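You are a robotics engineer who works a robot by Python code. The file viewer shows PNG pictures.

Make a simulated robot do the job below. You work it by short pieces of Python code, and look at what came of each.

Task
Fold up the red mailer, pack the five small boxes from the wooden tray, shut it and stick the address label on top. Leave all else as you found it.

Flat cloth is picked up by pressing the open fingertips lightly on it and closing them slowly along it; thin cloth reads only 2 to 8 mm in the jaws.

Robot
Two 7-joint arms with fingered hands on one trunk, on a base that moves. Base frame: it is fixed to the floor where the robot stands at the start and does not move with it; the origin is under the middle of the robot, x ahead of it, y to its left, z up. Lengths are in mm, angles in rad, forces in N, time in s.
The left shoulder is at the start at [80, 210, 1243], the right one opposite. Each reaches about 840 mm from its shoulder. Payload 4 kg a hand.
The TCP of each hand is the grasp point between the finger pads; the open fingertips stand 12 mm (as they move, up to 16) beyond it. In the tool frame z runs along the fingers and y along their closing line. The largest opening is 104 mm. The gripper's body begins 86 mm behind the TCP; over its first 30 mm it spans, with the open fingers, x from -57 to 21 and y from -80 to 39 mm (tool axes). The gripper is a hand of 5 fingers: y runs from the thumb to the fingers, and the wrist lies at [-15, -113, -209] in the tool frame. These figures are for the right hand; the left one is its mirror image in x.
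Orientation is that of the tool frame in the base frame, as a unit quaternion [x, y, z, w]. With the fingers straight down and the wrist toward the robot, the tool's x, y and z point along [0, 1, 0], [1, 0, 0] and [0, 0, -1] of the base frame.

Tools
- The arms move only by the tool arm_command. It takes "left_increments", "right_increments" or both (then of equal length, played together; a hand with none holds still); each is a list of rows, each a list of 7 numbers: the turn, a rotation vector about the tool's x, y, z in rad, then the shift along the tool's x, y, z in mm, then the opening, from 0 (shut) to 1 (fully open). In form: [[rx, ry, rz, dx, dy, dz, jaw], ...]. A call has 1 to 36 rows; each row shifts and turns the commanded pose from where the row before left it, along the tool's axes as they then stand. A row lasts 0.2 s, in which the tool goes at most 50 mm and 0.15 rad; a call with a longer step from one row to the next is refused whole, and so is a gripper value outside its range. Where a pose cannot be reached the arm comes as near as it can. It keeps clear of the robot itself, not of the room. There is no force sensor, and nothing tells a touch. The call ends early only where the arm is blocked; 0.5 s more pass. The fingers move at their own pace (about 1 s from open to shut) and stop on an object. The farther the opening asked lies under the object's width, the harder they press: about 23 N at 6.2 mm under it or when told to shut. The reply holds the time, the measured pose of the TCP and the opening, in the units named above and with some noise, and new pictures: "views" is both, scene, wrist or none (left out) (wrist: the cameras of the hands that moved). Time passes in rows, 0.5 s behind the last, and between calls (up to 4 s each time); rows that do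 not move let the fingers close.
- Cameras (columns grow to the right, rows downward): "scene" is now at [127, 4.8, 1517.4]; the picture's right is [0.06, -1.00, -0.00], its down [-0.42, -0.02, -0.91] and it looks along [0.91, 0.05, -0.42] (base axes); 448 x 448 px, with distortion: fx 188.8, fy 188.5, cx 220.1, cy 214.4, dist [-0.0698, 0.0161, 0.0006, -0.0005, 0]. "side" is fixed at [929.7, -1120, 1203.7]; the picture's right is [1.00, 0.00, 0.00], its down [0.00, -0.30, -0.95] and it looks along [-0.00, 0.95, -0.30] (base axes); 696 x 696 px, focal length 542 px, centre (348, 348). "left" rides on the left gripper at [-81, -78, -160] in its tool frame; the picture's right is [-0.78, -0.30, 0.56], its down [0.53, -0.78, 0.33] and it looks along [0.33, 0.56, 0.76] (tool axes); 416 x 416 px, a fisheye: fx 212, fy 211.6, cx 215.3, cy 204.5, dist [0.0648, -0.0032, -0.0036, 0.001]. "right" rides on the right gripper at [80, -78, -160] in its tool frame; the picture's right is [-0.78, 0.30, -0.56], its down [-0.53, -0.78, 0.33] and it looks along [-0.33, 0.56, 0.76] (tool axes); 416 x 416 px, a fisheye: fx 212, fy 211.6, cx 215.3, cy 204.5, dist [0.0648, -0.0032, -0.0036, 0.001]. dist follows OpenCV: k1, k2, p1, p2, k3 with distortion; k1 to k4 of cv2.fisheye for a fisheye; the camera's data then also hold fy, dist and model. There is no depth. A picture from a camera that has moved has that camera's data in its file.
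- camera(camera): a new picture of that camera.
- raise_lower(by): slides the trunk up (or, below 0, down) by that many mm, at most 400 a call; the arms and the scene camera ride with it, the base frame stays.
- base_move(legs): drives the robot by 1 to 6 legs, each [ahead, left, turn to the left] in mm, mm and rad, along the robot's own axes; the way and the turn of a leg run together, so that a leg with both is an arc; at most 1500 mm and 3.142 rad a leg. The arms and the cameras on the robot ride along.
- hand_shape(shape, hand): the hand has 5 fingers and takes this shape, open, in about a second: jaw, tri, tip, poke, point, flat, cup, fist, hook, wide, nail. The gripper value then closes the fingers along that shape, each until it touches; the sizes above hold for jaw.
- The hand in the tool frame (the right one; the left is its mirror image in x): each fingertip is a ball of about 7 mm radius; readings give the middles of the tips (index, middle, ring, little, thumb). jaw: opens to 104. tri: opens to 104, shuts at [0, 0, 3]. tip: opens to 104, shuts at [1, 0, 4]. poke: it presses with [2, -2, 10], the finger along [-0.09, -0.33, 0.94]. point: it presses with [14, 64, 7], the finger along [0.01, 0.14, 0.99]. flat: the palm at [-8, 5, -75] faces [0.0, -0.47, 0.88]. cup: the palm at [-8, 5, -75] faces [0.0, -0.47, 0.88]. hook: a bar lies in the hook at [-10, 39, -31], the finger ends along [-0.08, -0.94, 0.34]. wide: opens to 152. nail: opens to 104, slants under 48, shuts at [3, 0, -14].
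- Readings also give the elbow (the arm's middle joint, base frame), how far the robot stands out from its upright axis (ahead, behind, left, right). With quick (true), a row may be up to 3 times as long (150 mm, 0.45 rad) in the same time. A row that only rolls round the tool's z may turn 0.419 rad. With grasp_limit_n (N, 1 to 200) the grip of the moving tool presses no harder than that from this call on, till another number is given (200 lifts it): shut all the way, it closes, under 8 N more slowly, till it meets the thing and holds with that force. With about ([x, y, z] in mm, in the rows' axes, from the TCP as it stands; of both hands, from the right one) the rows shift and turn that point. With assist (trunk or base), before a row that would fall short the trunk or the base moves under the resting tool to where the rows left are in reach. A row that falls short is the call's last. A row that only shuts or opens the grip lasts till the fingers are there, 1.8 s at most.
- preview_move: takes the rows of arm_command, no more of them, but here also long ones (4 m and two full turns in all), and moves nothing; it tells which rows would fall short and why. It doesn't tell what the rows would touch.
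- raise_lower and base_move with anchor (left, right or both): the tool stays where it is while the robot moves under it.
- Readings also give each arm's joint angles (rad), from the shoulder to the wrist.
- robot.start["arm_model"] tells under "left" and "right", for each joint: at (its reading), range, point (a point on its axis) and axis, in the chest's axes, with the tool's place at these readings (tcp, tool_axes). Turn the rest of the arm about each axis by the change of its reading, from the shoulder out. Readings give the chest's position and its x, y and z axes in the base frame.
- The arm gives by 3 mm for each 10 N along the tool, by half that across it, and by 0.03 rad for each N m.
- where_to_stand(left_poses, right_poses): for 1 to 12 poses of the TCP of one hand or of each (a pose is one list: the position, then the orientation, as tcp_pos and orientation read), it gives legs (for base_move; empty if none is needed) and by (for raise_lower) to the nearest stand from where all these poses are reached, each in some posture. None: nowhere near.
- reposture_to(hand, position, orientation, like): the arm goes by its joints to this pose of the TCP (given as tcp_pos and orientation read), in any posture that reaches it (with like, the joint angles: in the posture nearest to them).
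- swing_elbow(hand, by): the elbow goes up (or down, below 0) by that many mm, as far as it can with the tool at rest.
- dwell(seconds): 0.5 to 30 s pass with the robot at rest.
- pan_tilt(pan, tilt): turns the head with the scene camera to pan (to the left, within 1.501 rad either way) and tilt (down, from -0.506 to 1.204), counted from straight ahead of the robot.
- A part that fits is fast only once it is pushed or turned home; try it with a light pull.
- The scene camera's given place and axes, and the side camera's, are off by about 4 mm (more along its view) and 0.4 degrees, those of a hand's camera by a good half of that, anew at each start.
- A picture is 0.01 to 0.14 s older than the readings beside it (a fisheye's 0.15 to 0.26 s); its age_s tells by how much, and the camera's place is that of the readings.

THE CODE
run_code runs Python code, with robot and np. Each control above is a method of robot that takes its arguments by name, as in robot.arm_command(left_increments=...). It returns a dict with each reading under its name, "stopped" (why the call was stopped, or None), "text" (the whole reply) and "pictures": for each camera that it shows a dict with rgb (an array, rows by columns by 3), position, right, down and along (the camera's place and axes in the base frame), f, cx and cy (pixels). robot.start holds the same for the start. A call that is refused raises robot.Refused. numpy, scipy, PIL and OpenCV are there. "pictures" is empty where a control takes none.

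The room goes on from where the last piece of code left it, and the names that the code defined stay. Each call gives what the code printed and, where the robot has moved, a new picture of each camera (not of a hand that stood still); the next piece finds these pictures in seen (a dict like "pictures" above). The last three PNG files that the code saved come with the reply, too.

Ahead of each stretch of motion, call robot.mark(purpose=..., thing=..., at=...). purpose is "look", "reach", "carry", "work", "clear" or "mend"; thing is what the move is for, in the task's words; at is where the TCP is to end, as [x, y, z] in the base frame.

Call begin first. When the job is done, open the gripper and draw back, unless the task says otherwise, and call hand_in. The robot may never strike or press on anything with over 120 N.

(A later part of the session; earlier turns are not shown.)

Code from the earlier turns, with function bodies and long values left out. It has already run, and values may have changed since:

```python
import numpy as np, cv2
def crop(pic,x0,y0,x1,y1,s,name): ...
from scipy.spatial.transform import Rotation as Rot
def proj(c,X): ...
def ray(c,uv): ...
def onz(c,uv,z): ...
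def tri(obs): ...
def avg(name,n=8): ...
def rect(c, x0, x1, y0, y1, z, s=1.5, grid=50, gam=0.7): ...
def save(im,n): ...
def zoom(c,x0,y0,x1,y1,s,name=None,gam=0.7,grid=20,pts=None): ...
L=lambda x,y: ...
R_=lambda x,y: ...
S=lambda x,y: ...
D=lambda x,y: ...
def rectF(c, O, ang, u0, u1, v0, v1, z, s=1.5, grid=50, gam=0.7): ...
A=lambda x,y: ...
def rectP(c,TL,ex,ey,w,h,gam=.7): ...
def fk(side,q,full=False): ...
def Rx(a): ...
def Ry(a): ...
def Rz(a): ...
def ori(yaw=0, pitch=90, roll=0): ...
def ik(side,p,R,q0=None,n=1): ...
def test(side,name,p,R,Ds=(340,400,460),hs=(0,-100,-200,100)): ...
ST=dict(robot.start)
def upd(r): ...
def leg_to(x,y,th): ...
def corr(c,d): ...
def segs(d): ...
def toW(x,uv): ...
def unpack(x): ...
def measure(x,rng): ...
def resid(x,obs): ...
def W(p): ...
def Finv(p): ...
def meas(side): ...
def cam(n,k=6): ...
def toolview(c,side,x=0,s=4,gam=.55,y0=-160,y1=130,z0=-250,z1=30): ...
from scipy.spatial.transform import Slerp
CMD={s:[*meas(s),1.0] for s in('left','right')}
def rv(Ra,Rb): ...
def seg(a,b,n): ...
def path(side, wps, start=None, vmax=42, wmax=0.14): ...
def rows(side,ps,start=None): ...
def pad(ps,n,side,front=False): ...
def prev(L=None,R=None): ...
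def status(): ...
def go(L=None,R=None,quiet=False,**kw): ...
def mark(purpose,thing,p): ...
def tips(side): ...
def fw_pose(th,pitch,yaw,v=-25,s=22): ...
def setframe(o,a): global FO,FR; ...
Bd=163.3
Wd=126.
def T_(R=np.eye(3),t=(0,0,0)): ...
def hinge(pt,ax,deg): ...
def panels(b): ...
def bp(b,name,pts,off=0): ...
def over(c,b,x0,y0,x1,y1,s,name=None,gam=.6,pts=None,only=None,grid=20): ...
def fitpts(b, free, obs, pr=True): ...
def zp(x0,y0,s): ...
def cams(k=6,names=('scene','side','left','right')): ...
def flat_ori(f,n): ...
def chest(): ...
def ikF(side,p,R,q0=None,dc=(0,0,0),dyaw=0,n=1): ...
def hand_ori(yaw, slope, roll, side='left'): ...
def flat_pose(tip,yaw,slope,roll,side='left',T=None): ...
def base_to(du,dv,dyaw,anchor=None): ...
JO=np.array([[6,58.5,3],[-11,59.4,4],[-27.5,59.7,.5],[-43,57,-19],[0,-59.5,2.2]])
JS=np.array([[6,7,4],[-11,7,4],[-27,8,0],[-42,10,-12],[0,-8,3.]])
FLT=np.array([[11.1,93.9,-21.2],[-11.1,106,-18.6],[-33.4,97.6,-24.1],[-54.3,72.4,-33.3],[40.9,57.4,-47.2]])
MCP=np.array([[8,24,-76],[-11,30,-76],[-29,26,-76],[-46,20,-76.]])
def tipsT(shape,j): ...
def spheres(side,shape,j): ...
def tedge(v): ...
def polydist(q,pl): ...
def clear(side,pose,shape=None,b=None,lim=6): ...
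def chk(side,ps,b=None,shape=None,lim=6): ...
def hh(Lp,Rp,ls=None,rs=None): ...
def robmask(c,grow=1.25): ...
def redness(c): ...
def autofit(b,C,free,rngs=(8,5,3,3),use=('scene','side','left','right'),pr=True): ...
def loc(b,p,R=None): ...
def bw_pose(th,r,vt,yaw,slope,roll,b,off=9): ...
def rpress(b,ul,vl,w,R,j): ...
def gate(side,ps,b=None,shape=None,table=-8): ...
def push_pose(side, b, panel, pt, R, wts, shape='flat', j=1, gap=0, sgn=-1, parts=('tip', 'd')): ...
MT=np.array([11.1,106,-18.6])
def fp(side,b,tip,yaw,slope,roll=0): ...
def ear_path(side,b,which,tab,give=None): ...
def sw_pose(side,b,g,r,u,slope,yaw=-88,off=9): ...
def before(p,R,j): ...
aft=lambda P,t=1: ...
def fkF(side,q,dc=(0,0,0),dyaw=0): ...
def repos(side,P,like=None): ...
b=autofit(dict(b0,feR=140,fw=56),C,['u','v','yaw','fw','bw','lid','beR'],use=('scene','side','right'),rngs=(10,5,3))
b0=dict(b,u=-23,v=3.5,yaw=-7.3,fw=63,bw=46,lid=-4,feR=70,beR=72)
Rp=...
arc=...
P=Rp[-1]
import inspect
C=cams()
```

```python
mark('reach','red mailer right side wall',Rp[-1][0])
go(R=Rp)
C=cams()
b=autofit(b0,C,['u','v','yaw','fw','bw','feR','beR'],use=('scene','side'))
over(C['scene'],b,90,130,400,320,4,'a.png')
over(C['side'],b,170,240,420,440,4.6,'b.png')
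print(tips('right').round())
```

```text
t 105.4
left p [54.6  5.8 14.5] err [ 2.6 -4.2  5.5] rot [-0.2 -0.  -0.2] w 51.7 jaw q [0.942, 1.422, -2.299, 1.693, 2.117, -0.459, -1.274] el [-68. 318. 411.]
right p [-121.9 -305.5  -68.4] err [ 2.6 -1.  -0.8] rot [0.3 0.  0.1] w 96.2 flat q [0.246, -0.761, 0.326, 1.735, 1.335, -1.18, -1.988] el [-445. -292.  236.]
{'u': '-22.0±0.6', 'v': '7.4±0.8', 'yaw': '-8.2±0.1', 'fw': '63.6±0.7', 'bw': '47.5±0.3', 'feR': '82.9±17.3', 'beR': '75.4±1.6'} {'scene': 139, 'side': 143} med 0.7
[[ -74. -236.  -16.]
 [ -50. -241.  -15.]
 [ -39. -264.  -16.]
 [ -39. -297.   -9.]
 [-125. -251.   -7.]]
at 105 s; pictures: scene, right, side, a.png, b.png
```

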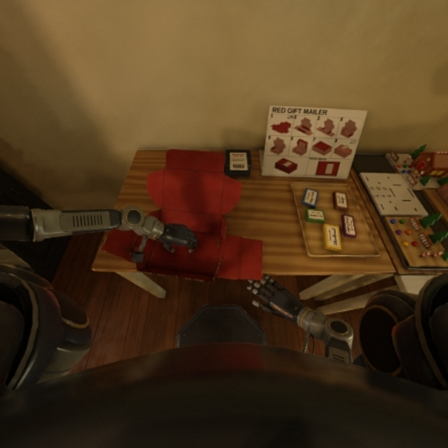

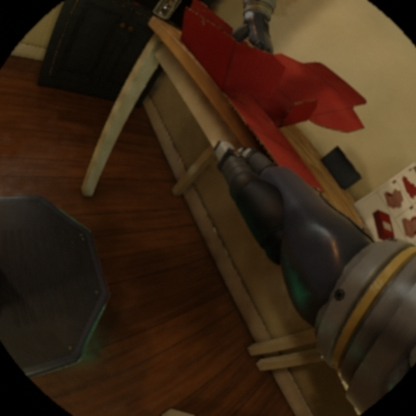

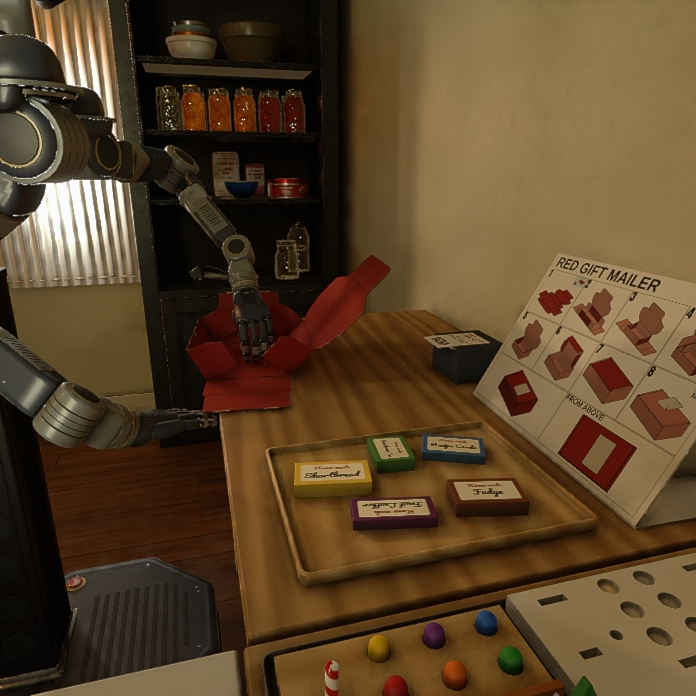

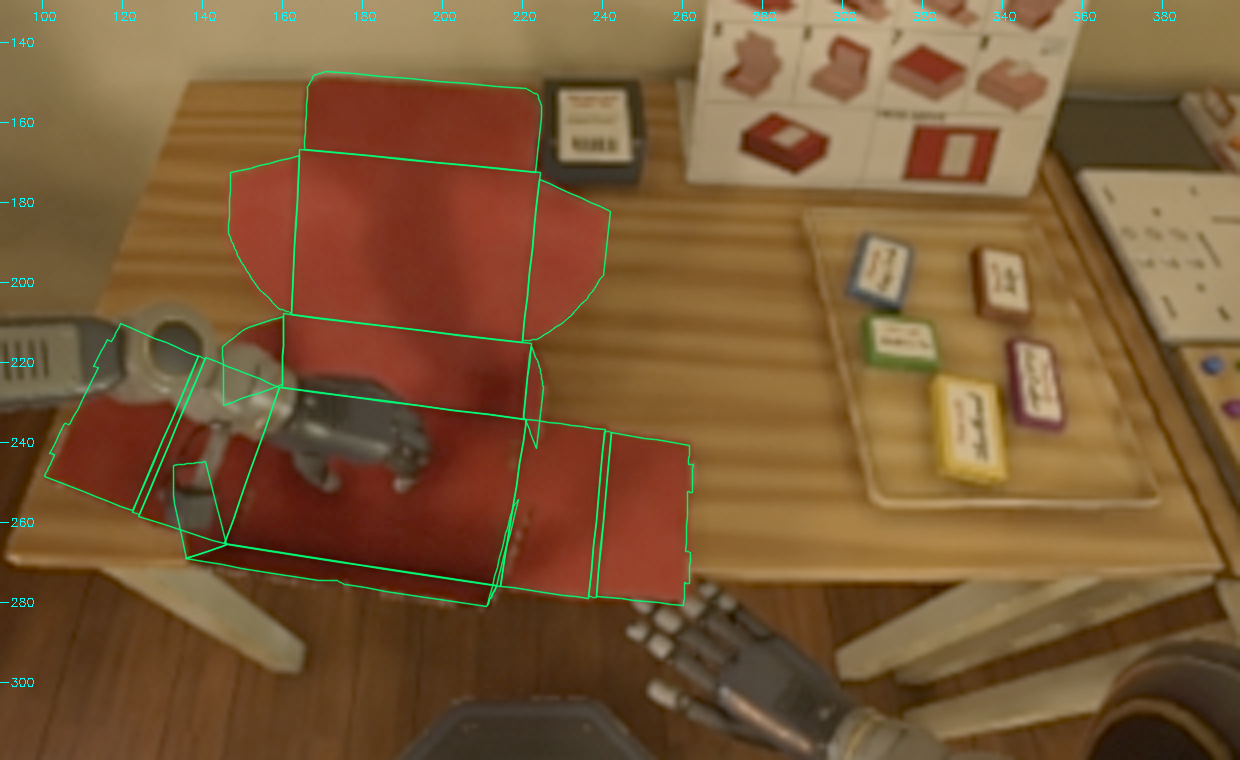

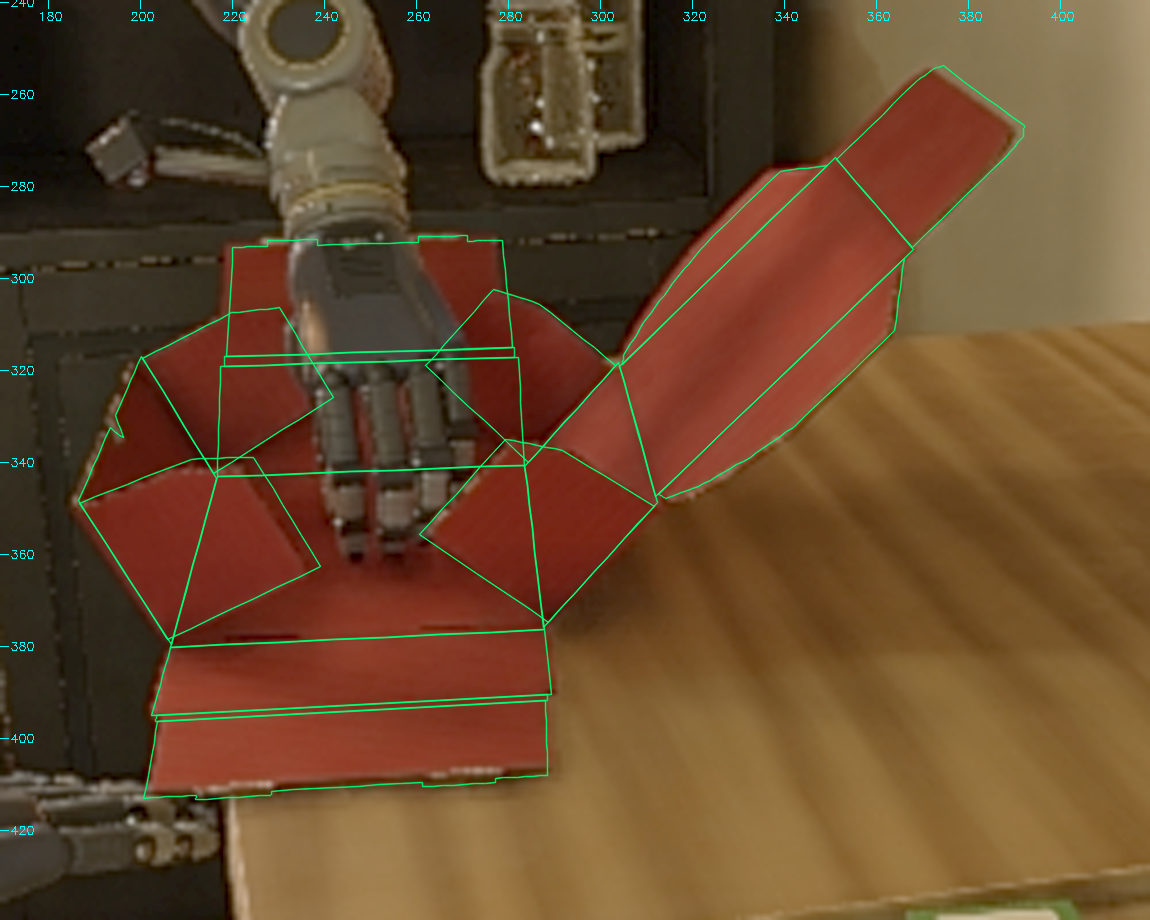

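```python
mark('work','red mailer right side wall',arc[-1][0])
go(R=arc)
C=cams()
b=dict(b0);b.update(oR=92,feR=90,beR=90,s1R=8)
b=autofit(b,C,['u','v','yaw','fw','bw','oR','s1R','s2R'],use=('scene','side'))
over(C['scene'],b,90,130,400,320,4,'a.png')
over(C['side'],b,170,240,420,440,4.6,'b.png')
print(tips('right').round())
```

```text
t 107.9
left p [53.7  5.8 14.7] err [ 1.7 -4.2  5.7] rot [-0.4  0.1 -0.4] w 52.4 jaw q [0.946, 1.419, -2.299, 1.693, 2.119, -0.461, -1.278] el [-69. 321. 410.]
right p [  11.6 -225.1   75.3] err [-0.1 -0.4 -1.6] rot [0.2 0.1 0.1] w 96.2 flat q [-0.272, -0.079, 0.347, 1.984, 0.857, -1.731, -1.253] el [-272. -356.  144.]
{'u': '-30.3±0.6', 'v': '4.9±0.8', 'yaw': '-7.8±0.2', 'fw': '69.4±0.7', 'bw': '46.7±0.2', 'oR': '89.7±1.0', 's1R': '3.5±13.4', 's2R': '-3.7±14.0'} {'scene': 162, 'side': 114} med 0.49
[[  15. -134.  117.]
 [  39. -125.  117.]
 [  60. -139.  115.]
 [  78. -165.  126.]
 [ -20. -173.  131.]]
at 108 s; pictures: scene, right, side, a.png, b.png
```

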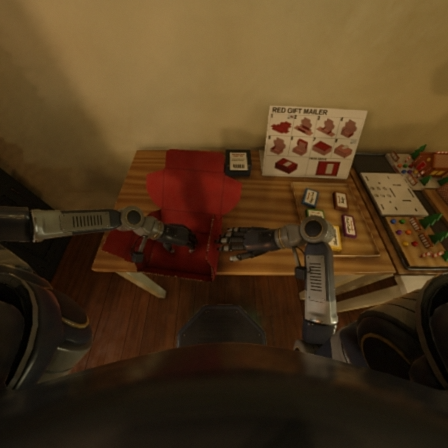

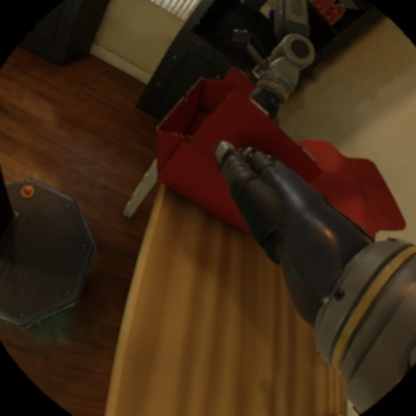

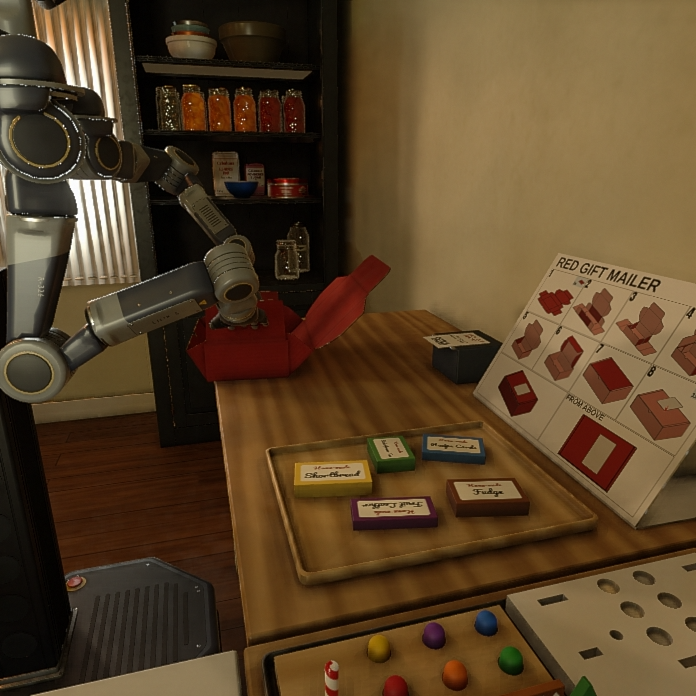

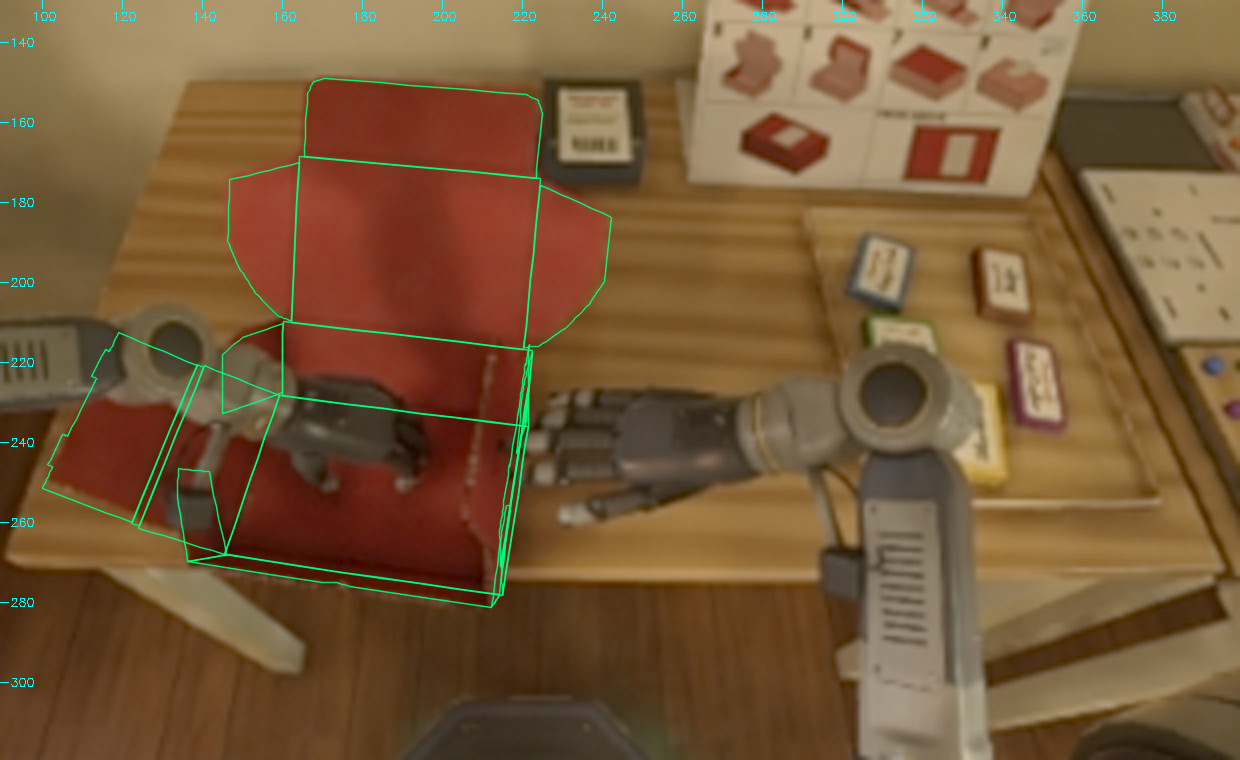

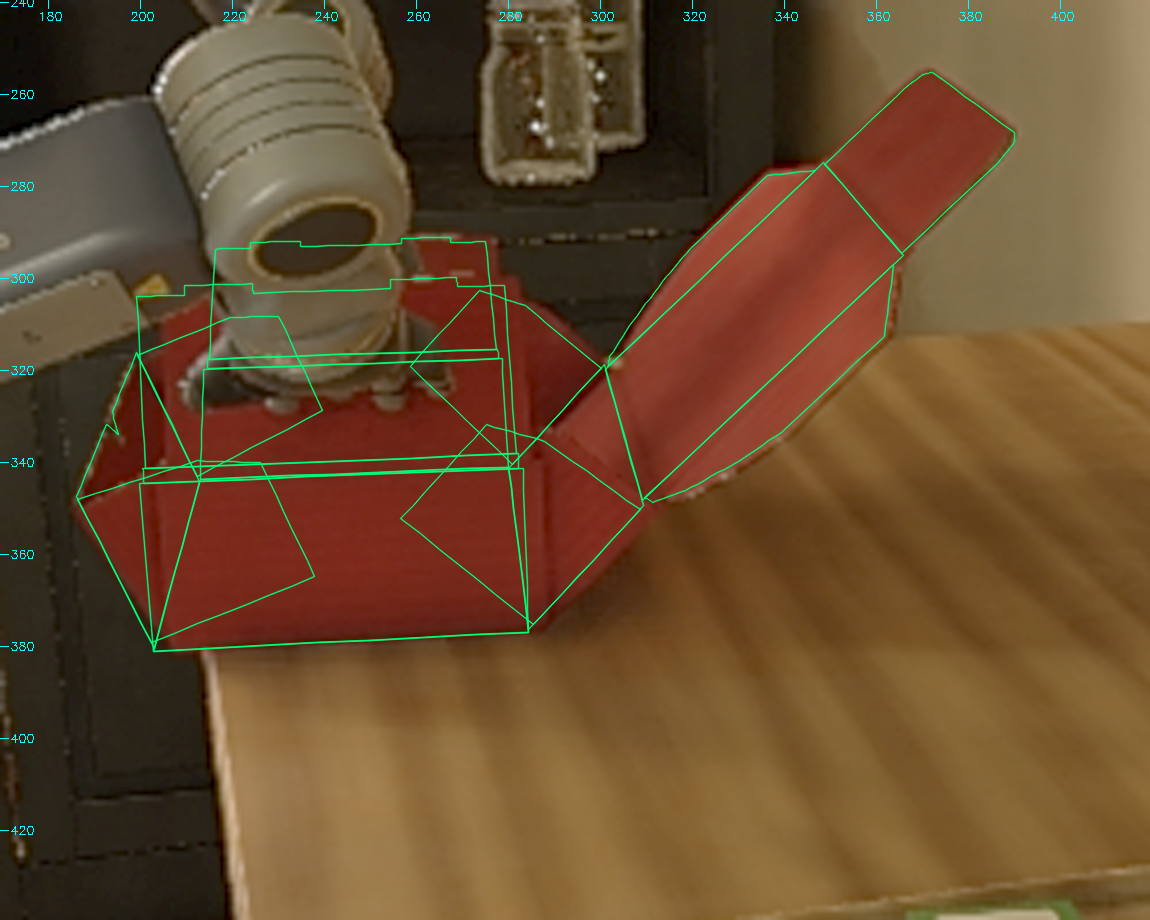

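```python
b=dict(b0);b.update(oR=93,feR=90,beR=90,s1R=3,s2R=8,u=-23,v=4,yaw=-7.5,fw=62,bw=47)
zoom(C['side'],175,275,335,395,7.5,'a.png')
over(C['right'],b,130,50,410,260,4.4,'b.png')
over(C['scene'],b,130,195,250,290,10,'c.png')
```

```text
at 108 s; pictures: a.png, b.png, c.png
```

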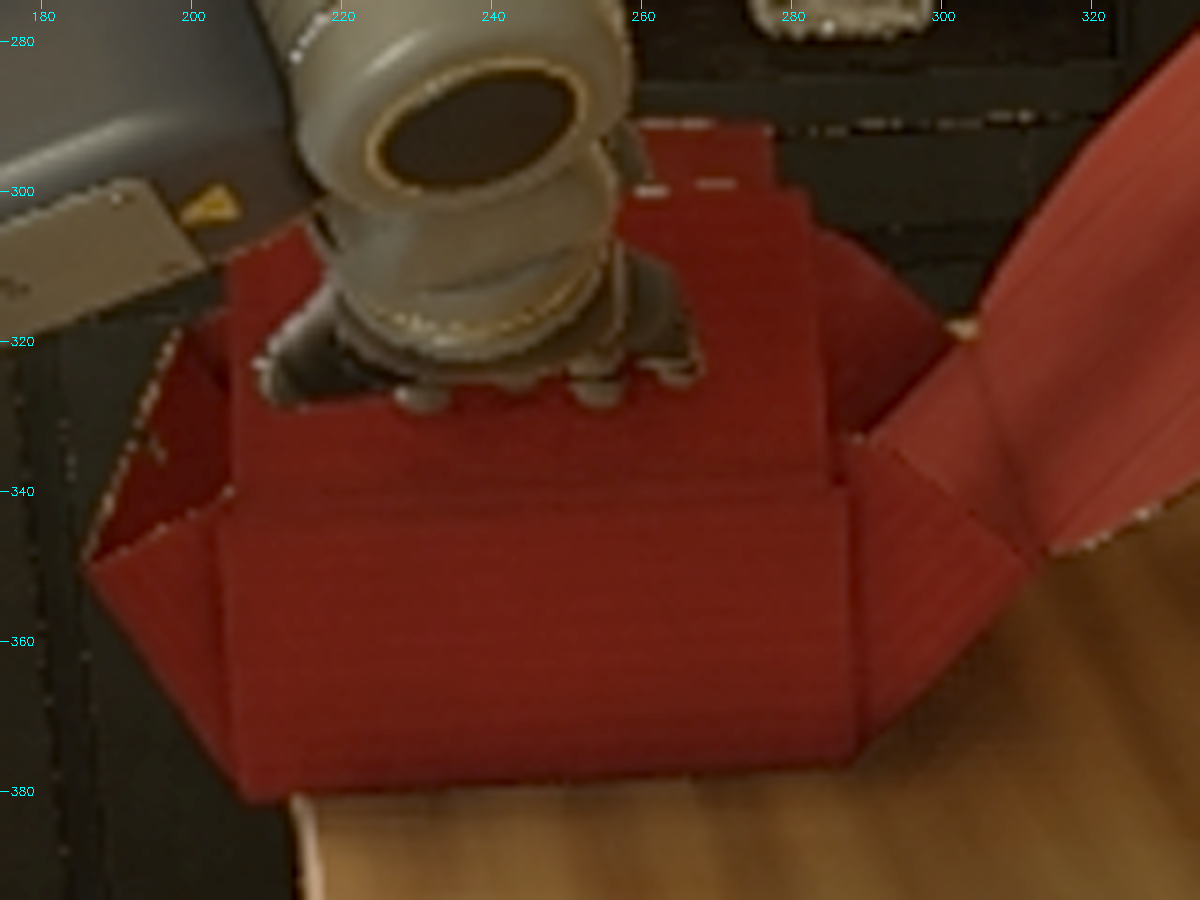

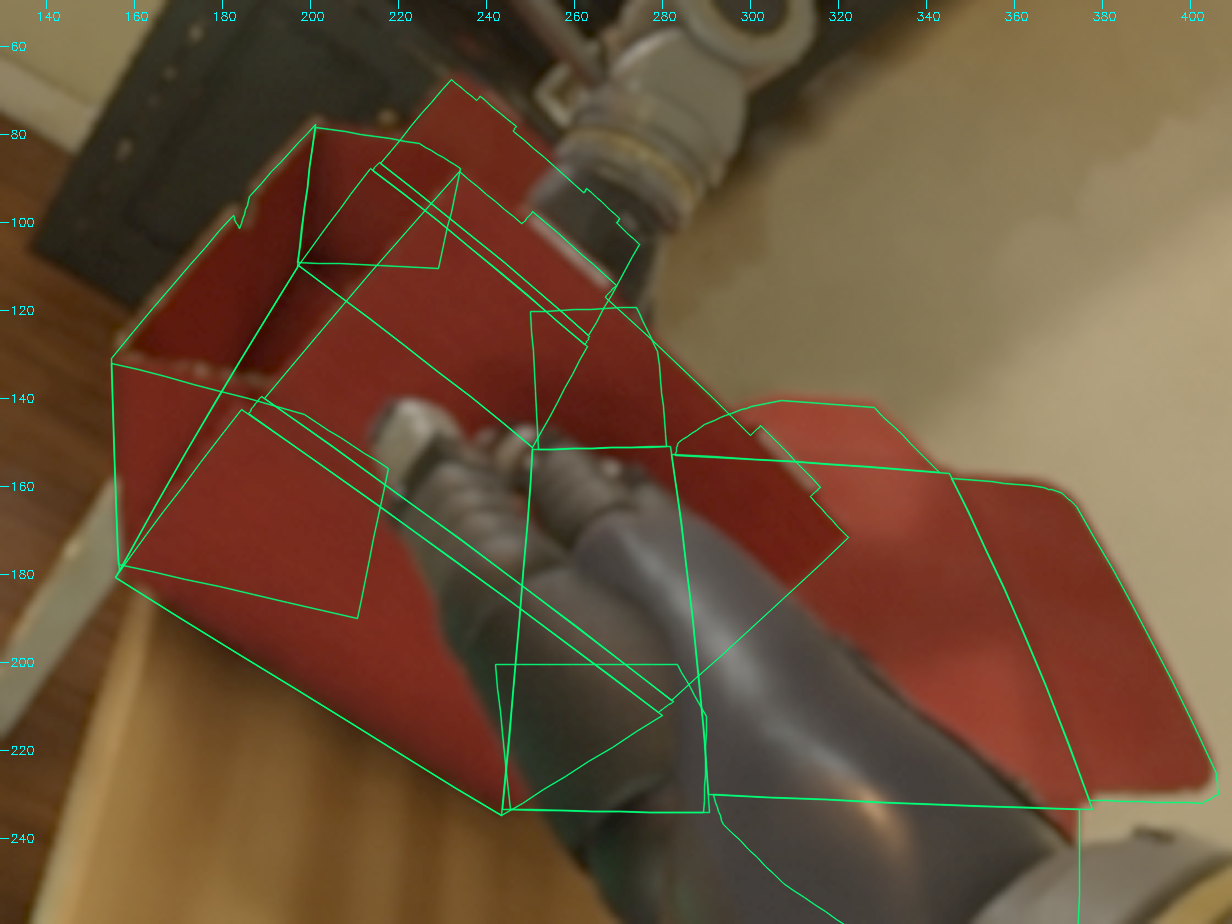

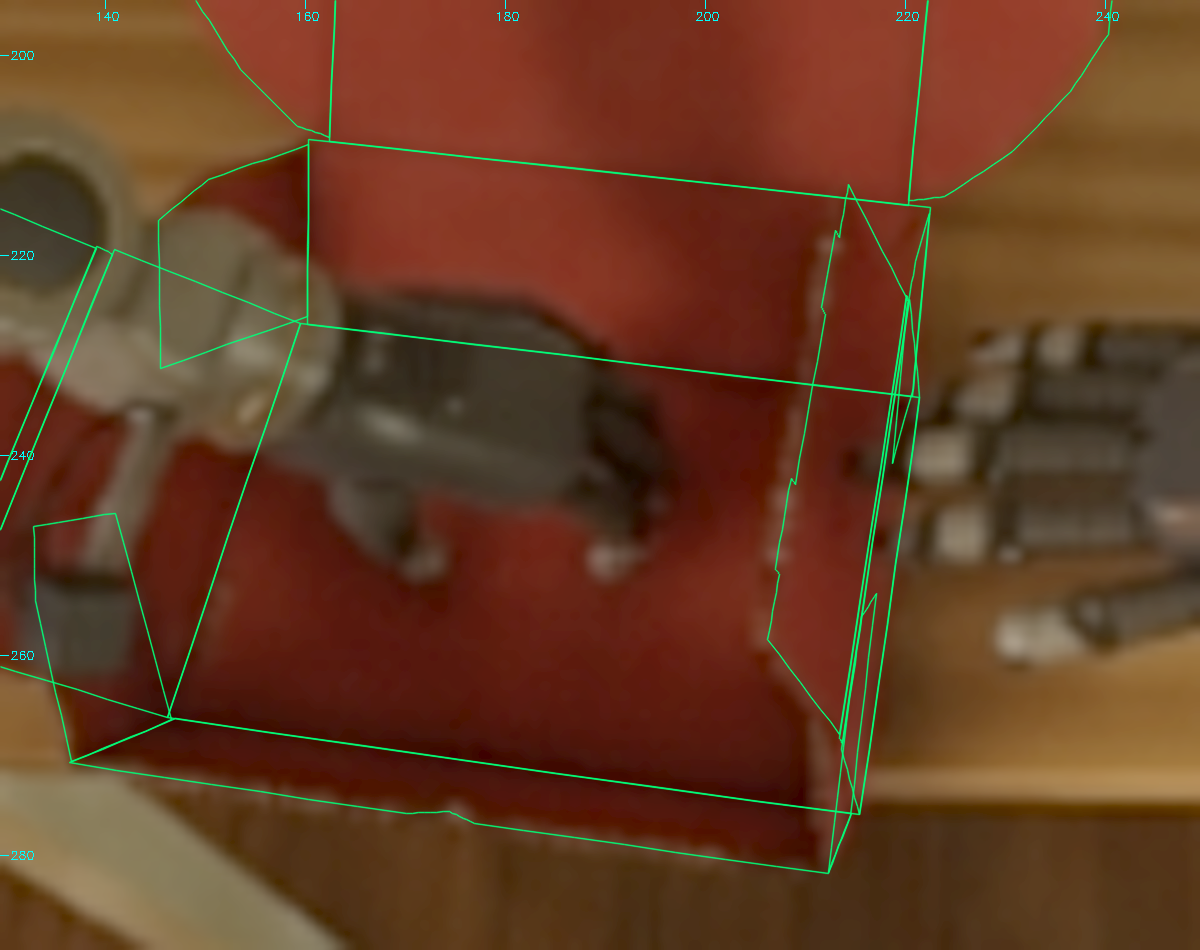

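```python
b0.update(u=-23,v=4,yaw=-7.5,fw=62,bw=47)
def earL(b,bw,fe,r=45,s=54,t=25,back=0,tw=8,dw=0):
    R=Ry(-t)@ori(-90-tw,90);p=np.array([-s,0,r],float)-back*R[:,2]
    Q=Ry(90-bw)@Rz(fe-90)
    return loc(b,Q@p+[Bd,123,1.5+dw],Q@R)
def rtip(b,x,z,pitch,j,u=72,side='right',tw=0):
    # middle fingertip at x inward of the side crease, height z ; jaw shape
    s=1 if side=='left' else -1
    R=ori(-s*(90+tw),pitch);T=tipsT('jaw',j)[1]*[0,1,1]
    return (*loc(b,np.array([u,s*(Wd-x),z])-R@T,R),j)
cur=CMD['right']
Rr=[]
for g,sl in((80,18),(62,17),(48,17),(36,17)):
    Rr.append(sw_pose('right',b0,g,118,80,sl))
Rr=path('right',Rr,vmax=46)
for p in Rr: print(p[0].round(),(p[0]+p[1]@(MT*[-1,1,1])).round(),p[1][:,2].round(2))
bb=dict(b0,oR=40,s1R=3,s2R=3)
print(clear('right',Rr[-1],'flat',bb,15),clear('right',Rr[-1],'jaw',bb,25))
prev(R=Rr)
q=None
for bw,fe in((47,80),(60,84),(75,88),(89,91)):
    P=earL(b0,bw,fe);bb=dict(b0,bw=bw,beL=fe)
    q,e,el,wr=ikF('left',*P,q0=np.array(ST['left_joints']) if q is None else q) if 'left_joints' in ST else (None,)*4
    print(P[0].round(),P[1][:,2].round(2),q,e,clear('left',(*P,0.0),'jaw',bb,12))
print(ST.keys())
```

```text
[   9. -252.   66.] [  36. -160.  116.] [ 0.05  0.31 -0.95]
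[   5. -285.   49.] [  32. -194.  101.] [ 0.05  0.32 -0.95]
[   2. -307.   31.] [  29. -216.   83.] [ 0.05  0.32 -0.95]
[   0. -322.   11.] [  27. -231.   64.] [ 0.05  0.32 -0.95]
{'iR': ('f1tip', 13)} {'TABLE': ('thtip', -18)}
every row is in reach
right fingertips at the last pose, as now bent (base frame): [[717.0, -201.0, 866.0], [738.0, -185.0, 870.0], [761.0, -193.0, 866.0], [786.0, -214.0, 872.0], [694.0, -249.0, 874.0]]
[148. 115.  71.] [-0.32 -0.03 -0.95] None None {'beL': ('f0tip', -2)}
[132. 113.  67.] [-0.09 -0.03 -1.  ] None None {'beL': ('f0tip', -2)}
[115. 112.  59.] [ 0.17 -0.04 -0.98] None None {'beL': ('f0tip', -2)}
[102. 111.  47.] [ 0.4  -0.05 -0.91] None None {'beL': ('f0tip', -2)}
dict_keys(['stopped', 'text', 'clock', 'left_tcp_pos', 'left_orientation', 'left_width', 'left_shape', 'left_fingertips', 'left_joint angles', 'left_elbow', 'right_tcp_pos', 'right_orientation', 'right_width', 'right_shape', 'right_fingertips', 'right_joint angles', 'right_elbow', 'trunk travel left (down, up)', 'robot x, y, heading', 'stands out', 'chest position', 'chest axes', 'head pan, tilt', 'pictures', 'arm_model', "left joints allow a turn about the tool's z of", "right joints allow a turn about the tool's z of"])
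at 108 s; pictures: scene, side
```

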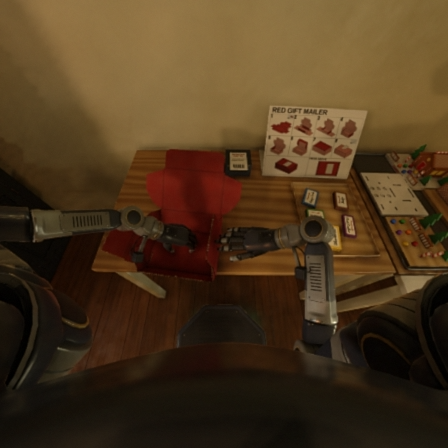

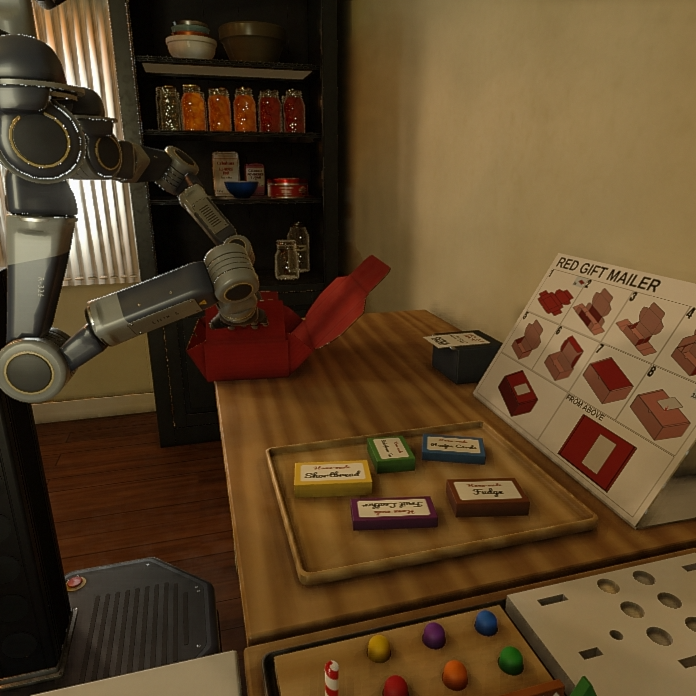

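```python
def wall_sup(side,pose,b,key='o',lo=20,hi=120,shape='jaw'):
    n='R' if side=='right' else 'L'
    for a in np.arange(lo,hi,1.):
        bb=dict(b);bb[key+n]=a
        o=clear(side,pose,shape,bb,0)
        if not any(k in o for k in('o'+n,'s'+n,'i'+n)): 
            if a>lo: return a,last
            return a,None
        last={k:v for k,v in o.items() if k in('o'+n,'s'+n,'i'+n)}
def wtip(b,g,r,pitch,j,u=72,side='right',off=8.5,tw=0):
    t=np.radians(g);return rtip(b,-(r*np.cos(t)+off*np.sin(t)),1.5+r*np.sin(t)-off*np.cos(t),pitch,j,u,side,tw)
bb=dict(b0,s1R=3,s2R=3,feR=90,beR=90)
print('now',wall_sup('right',(CMD['right'][0],CMD['right'][1],1.0),bb,lo=50))
for g,r,pi,j in((40,135,48,.4),(40,140,45,.4),(45,135,50,.4),(55,135,52,.4),(65,135,55,.4),(78,133,58,.45),(88,132,60,.5)):
    P=wtip(b0,g,r,pi,j);q,e,el,wr=ikF('right',P[0],P[1],np.array(ST['right_joint angles']))
    print(g,P[0].round(),wall_sup('right',P,bb,lo=g-6),clear('right',P,'jaw',None,25),q.round(2),np.round(e,1),el.round(),wr.round())
q=np.array(ST['left_joint angles'])
for bw,fe in((47,80),(60,84),(75,88),(89,91)):
    P=earL(b0,bw,fe);bb=dict(b0,bw=bw,beL=fe)
    q,e,el,wr=ikF('left',*P,q0=q)
    print(P[0].round(),q.round(2),np.round(e,1),el.round(),clear('left',(*P,0.0),'jaw',bb,16))
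print([j['range'] for j in robot.start['arm_model']['left']['joints']] if 'joints' in robot.start['arm_model']['left'] else robot.start['arm_model']['left'].keys())
print(MCP)
```

```text
now (np.float64(50.0), None)
40 [  15. -262.   66.] (np.float64(45.0), {'iR': ('f1d', -2)}) {} [-0.06 -0.04  0.56  1.55  1.37 -1.92 -1.7 ] 0.0 [-264. -342.  143.] [   0. -486.  146.]
40 [  14. -264.   68.] (np.float64(44.0), {'iR': ('f1d', 0)}) {} [-0.04 -0.03  0.57  1.51  1.4  -1.95 -1.72] 0.0 [-260. -341.  142.] [  -1. -493.  136.]
45 [  16. -255.   76.] (np.float64(50.0), {'iR': ('f1d', 0)}) {} [-0.08 -0.05  0.54  1.62  1.36 -1.89 -1.65] 0.0 [-267. -343.  143.] [   1. -476.  163.]
55 [  18. -238.   93.] (np.float64(58.0), {'iR': ('f1d', -1)}) {} [-0.11 -0.07  0.5   1.71  1.35 -1.84 -1.56] 0.0 [-272. -345.  143.] [   4. -457.  188.]
65 [  20. -220.  107.] (np.float64(66.0), {'iR': ('f1d', -2)}) {} [-0.15 -0.07  0.45  1.8   1.31 -1.78 -1.46] 0.0 [-272. -348.  143.] [   7. -433.  214.]
78 [  24. -194.  117.] (np.float64(77.0), {'iR': ('f1d', -2)}) {} [-0.21 -0.06  0.39  1.87  1.25 -1.7  -1.36] 0.0 [-271. -351.  143.] [  11. -401.  234.]
88 [  26. -174.  120.] (np.float64(86.0), {'iR': ('f1d', -2)}) {} [-0.26 -0.05  0.35  1.89  1.19 -1.64 -1.3 ] 0.0 [-267. -353.  143.] [  15. -377.  244.]
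[148. 115.  71.] [ 0.57  1.33 -2.02  0.6   2.45 -1.71 -1.97] 0.0 [  3. 244. 380.] {'beL': ('f0tip', -2)}
[132. 113.  67.] [ 0.84  1.41 -2.02  1.07  2.36 -1.35 -1.92] 0.0 [-50. 303. 403.] {'beL': ('f0tip', -2)}
[115. 112.  59.] [ 1.09  1.42 -2.04  1.42  2.23 -1.01 -1.94] 0.0 [-113.  342.  406.] {'bw': ('f3tip', 15), 'lid': ('f3tip', 16), 'beL': ('f0tip', -2)}
[102. 111.  47.] [ 1.31  1.36 -2.1   1.63  2.1  -0.73 -2.03] 0.0 [-174.  359.  389.] {'bw': ('f3tip', 14), 'lid': ('f3tip', 15), 'beL': ('f0tip', -2)}
dict_keys(['at', 'range', 'point', 'axis', 'slides', 'tcp', 'tool_axes'])
[[  8.  24. -76.]
 [-11.  30. -76.]
 [-29.  26. -76.]
 [-46.  20. -76.]]
at 108 s; pictures: none, as the robot has not moved
```

```python
Rr=path('right',[wtip(b0,40,140,45,.4)],start=(CMD['right'][0],CMD['right'][1],1.0))
chk('right',Rr,None,'jaw',25)
cl=CMD['left']
Pp=earL(b0,47,78)
pre=(Pp[0]+[-16,2,34],Pp[1],.5)
mid=seg(cl,pre,5)
Lp=path('left',[(cl[0]+[2,0,30],None,.5)])
st=Lp[-1]
for k,(pp,f) in enumerate((((66,22,72),.2),((82,48,95),.45),((100,78,108),.7),((118,104,110),.9))):
    Lp.append((np.array(pp,float),Rot.from_rotvec(rv(cl[1],Pp[1])*f).as_matrix().__rmatmul__(cl[1]),.5))
Lp.append(pre)
Lp=path('left',Lp,vmax=48)
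Lin=path('left',[(Pp[0],Pp[1],.5,22)],start=Lp[-1])
for p in Lp+Lin: print(p[0].round(),clear('left',p,'jaw',dict(b0,oR=45),14))
prev(L=Lp+Lin)
```

```text
[54. 10. 39.] {}
[66. 22. 72.] {}
[74. 35. 84.] {}
[82. 48. 95.] {}
[ 91.  63. 102.] {}
[100.  78. 108.] {}
[118. 104. 110.] {'beL': ('thtip', 9)}
[133. 119. 104.] {'beL': ('thtip', 8)}
[141. 118.  87.] {'beL': ('thtip', 12)}
[149. 117.  70.] {}
every row is in reach
left fingertips at the last pose, as now bent (base frame): [[742.0, 148.0, 875.0], [759.0, 146.0, 870.0], [776.0, 142.0, 869.0], [794.0, 141.0, 877.0], [757.0, 213.0, 862.0]]
at 108 s; pictures: scene, side
```

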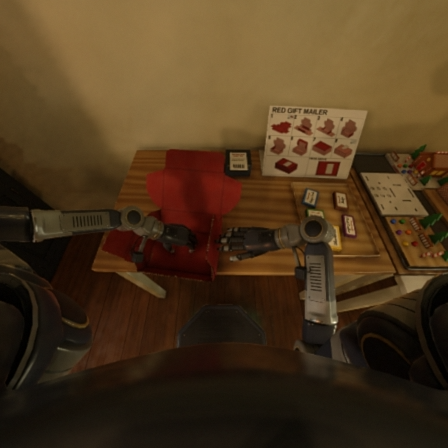

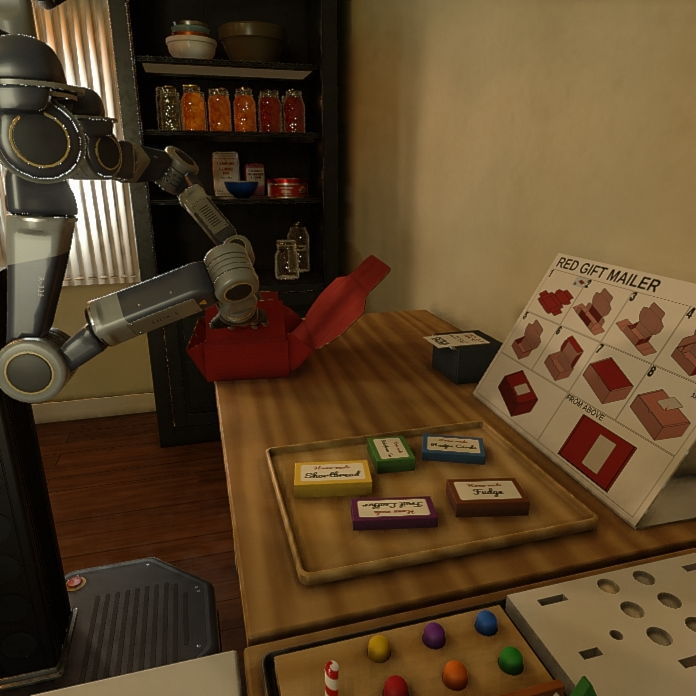

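```python
from scipy.interpolate import PchipInterpolator
def spl(side,wps,start=None,vmax=44,wmax=.135,n=None):
    cur=tuple(CMD[side]) if start is None else start;K=[(np.array(cur[0],float),cur[1],cur[2])]
    for w in wps: K.append((np.array(K[-1][0] if w[0] is None else w[0],float),K[-1][1] if w[1] is None else w[1],K[-1][2] if w[2] is None else w[2]))
    d=[max(np.linalg.norm(b[0]-a[0])/vmax,np.linalg.norm(rv(a[1],b[1]))/wmax,.05) for a,b in zip(K,K[1:])];t=np.r_[0,np.cumsum(d)]
    fp_=PchipInterpolator(t,np.array([k[0] for k in K]));sl=Slerp(t,Rot.from_matrix([k[1] for k in K]))
    tt=np.linspace(0,t[-1],400);PP=fp_(tt);RR=sl(tt)
    c=np.r_[0,np.cumsum(np.maximum(np.linalg.norm(np.diff(PP,axis=0),axis=1)/vmax,(RR[:-1].inv()*RR[1:]).magnitude()/wmax)+1e-6)]
    m=max(int(np.ceil(c[-1]-.05)),n or 1);ts=np.interp(np.linspace(0,c[-1],m+1)[1:],c,tt);ts[-1]=t[-1]
    return [(fp_(a),sl(a).as_matrix(),float(np.interp(a,t,[k[2] for k in K]))) for a in ts]
def hold(side,n,P=None): 
    P=P or CMD[side];return [(np.array(P[0]),P[1],P[2])]*n
Rm=lambda A,B,f: A@Rot.from_rotvec(rv(A,B)*f).as_matrix()
Lp=spl('left',[(cl[0]+[3,1,34],None,.5),((80,45,92),Rm(cl[1],Pp[1],.4),.55),((108,98,108),Rm(cl[1],Pp[1],.85),.55),(pre[0],pre[1],.55)])
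for p in Lp: print(p[0].round(),clear('left',p,'jaw',dict(b0,oR=45),14))
gate('left',Lp)
mark('reach','red mailer right side wall',Rr[-1][0])
r=upd(robot.hand_shape(shape='jaw',hand='right'));CMD['right'][2]=1.0
gate('right',Rr,table=10)
go(R=Rr,quiet=True)
mark('reach','red mailer left back ear',Lp[-1][0])
go(L=Lp)
C=cams()
b=dict(b0,oR=45,s1R=3,s2R=3,feR=75,beR=75)
b=autofit(b,C,['u','v','yaw','fw','bw','oR','beL','oL'],rngs=(5,4,3,3),use=('scene','side','left','right'))
over(C['scene'],b,90,130,400,320,4,'a.png')
over(C['side'],b,170,240,420,440,4.6,'b.png')
over(C['left'],b,0,0,416,416,2.6,'c.png')
```

```text
[56. 12. 47.] {}
[67. 26. 76.] {}
[81. 47. 93.] {}
[ 92.  69. 103.] {}
[105.  94. 108.] {}
[133. 119. 104.] {'beL': ('thtip', 10)}
t 112.1
left p [129.1 116.  102.7] err [-3.4 -2.8 -1.7] rot [-0.3  0.1  0.2] w 58.2 jaw q [0.698, 1.4, -1.967, 0.815, 2.417, -1.709, -1.901] el [-17. 276. 397.]
right p [  15.7 -264.2   70. ] err [1.4 0.3 2. ] rot [ 0.1 -0.1 -0.1] w 40.0 jaw q [-0.045, -0.042, 0.572, 1.522, 1.41, -1.951, -1.721] el [-261. -343.  143.]
{'u': '-27.8±0.5', 'v': '6.7±0.7', 'yaw': '-7.8±0.1', 'fw': '67.9±0.6', 'bw': '46.6±0.2', 'oR': '46.9±1.1', 'beL': '75.2±4.1', 'oL': '37.3±0.4'} {'scene': 148, 'side': 84, 'left': 105, 'right': 65} med 0.65
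at 112 s; pictures: scene, right, left, side, a.png, b.png, c.png
```

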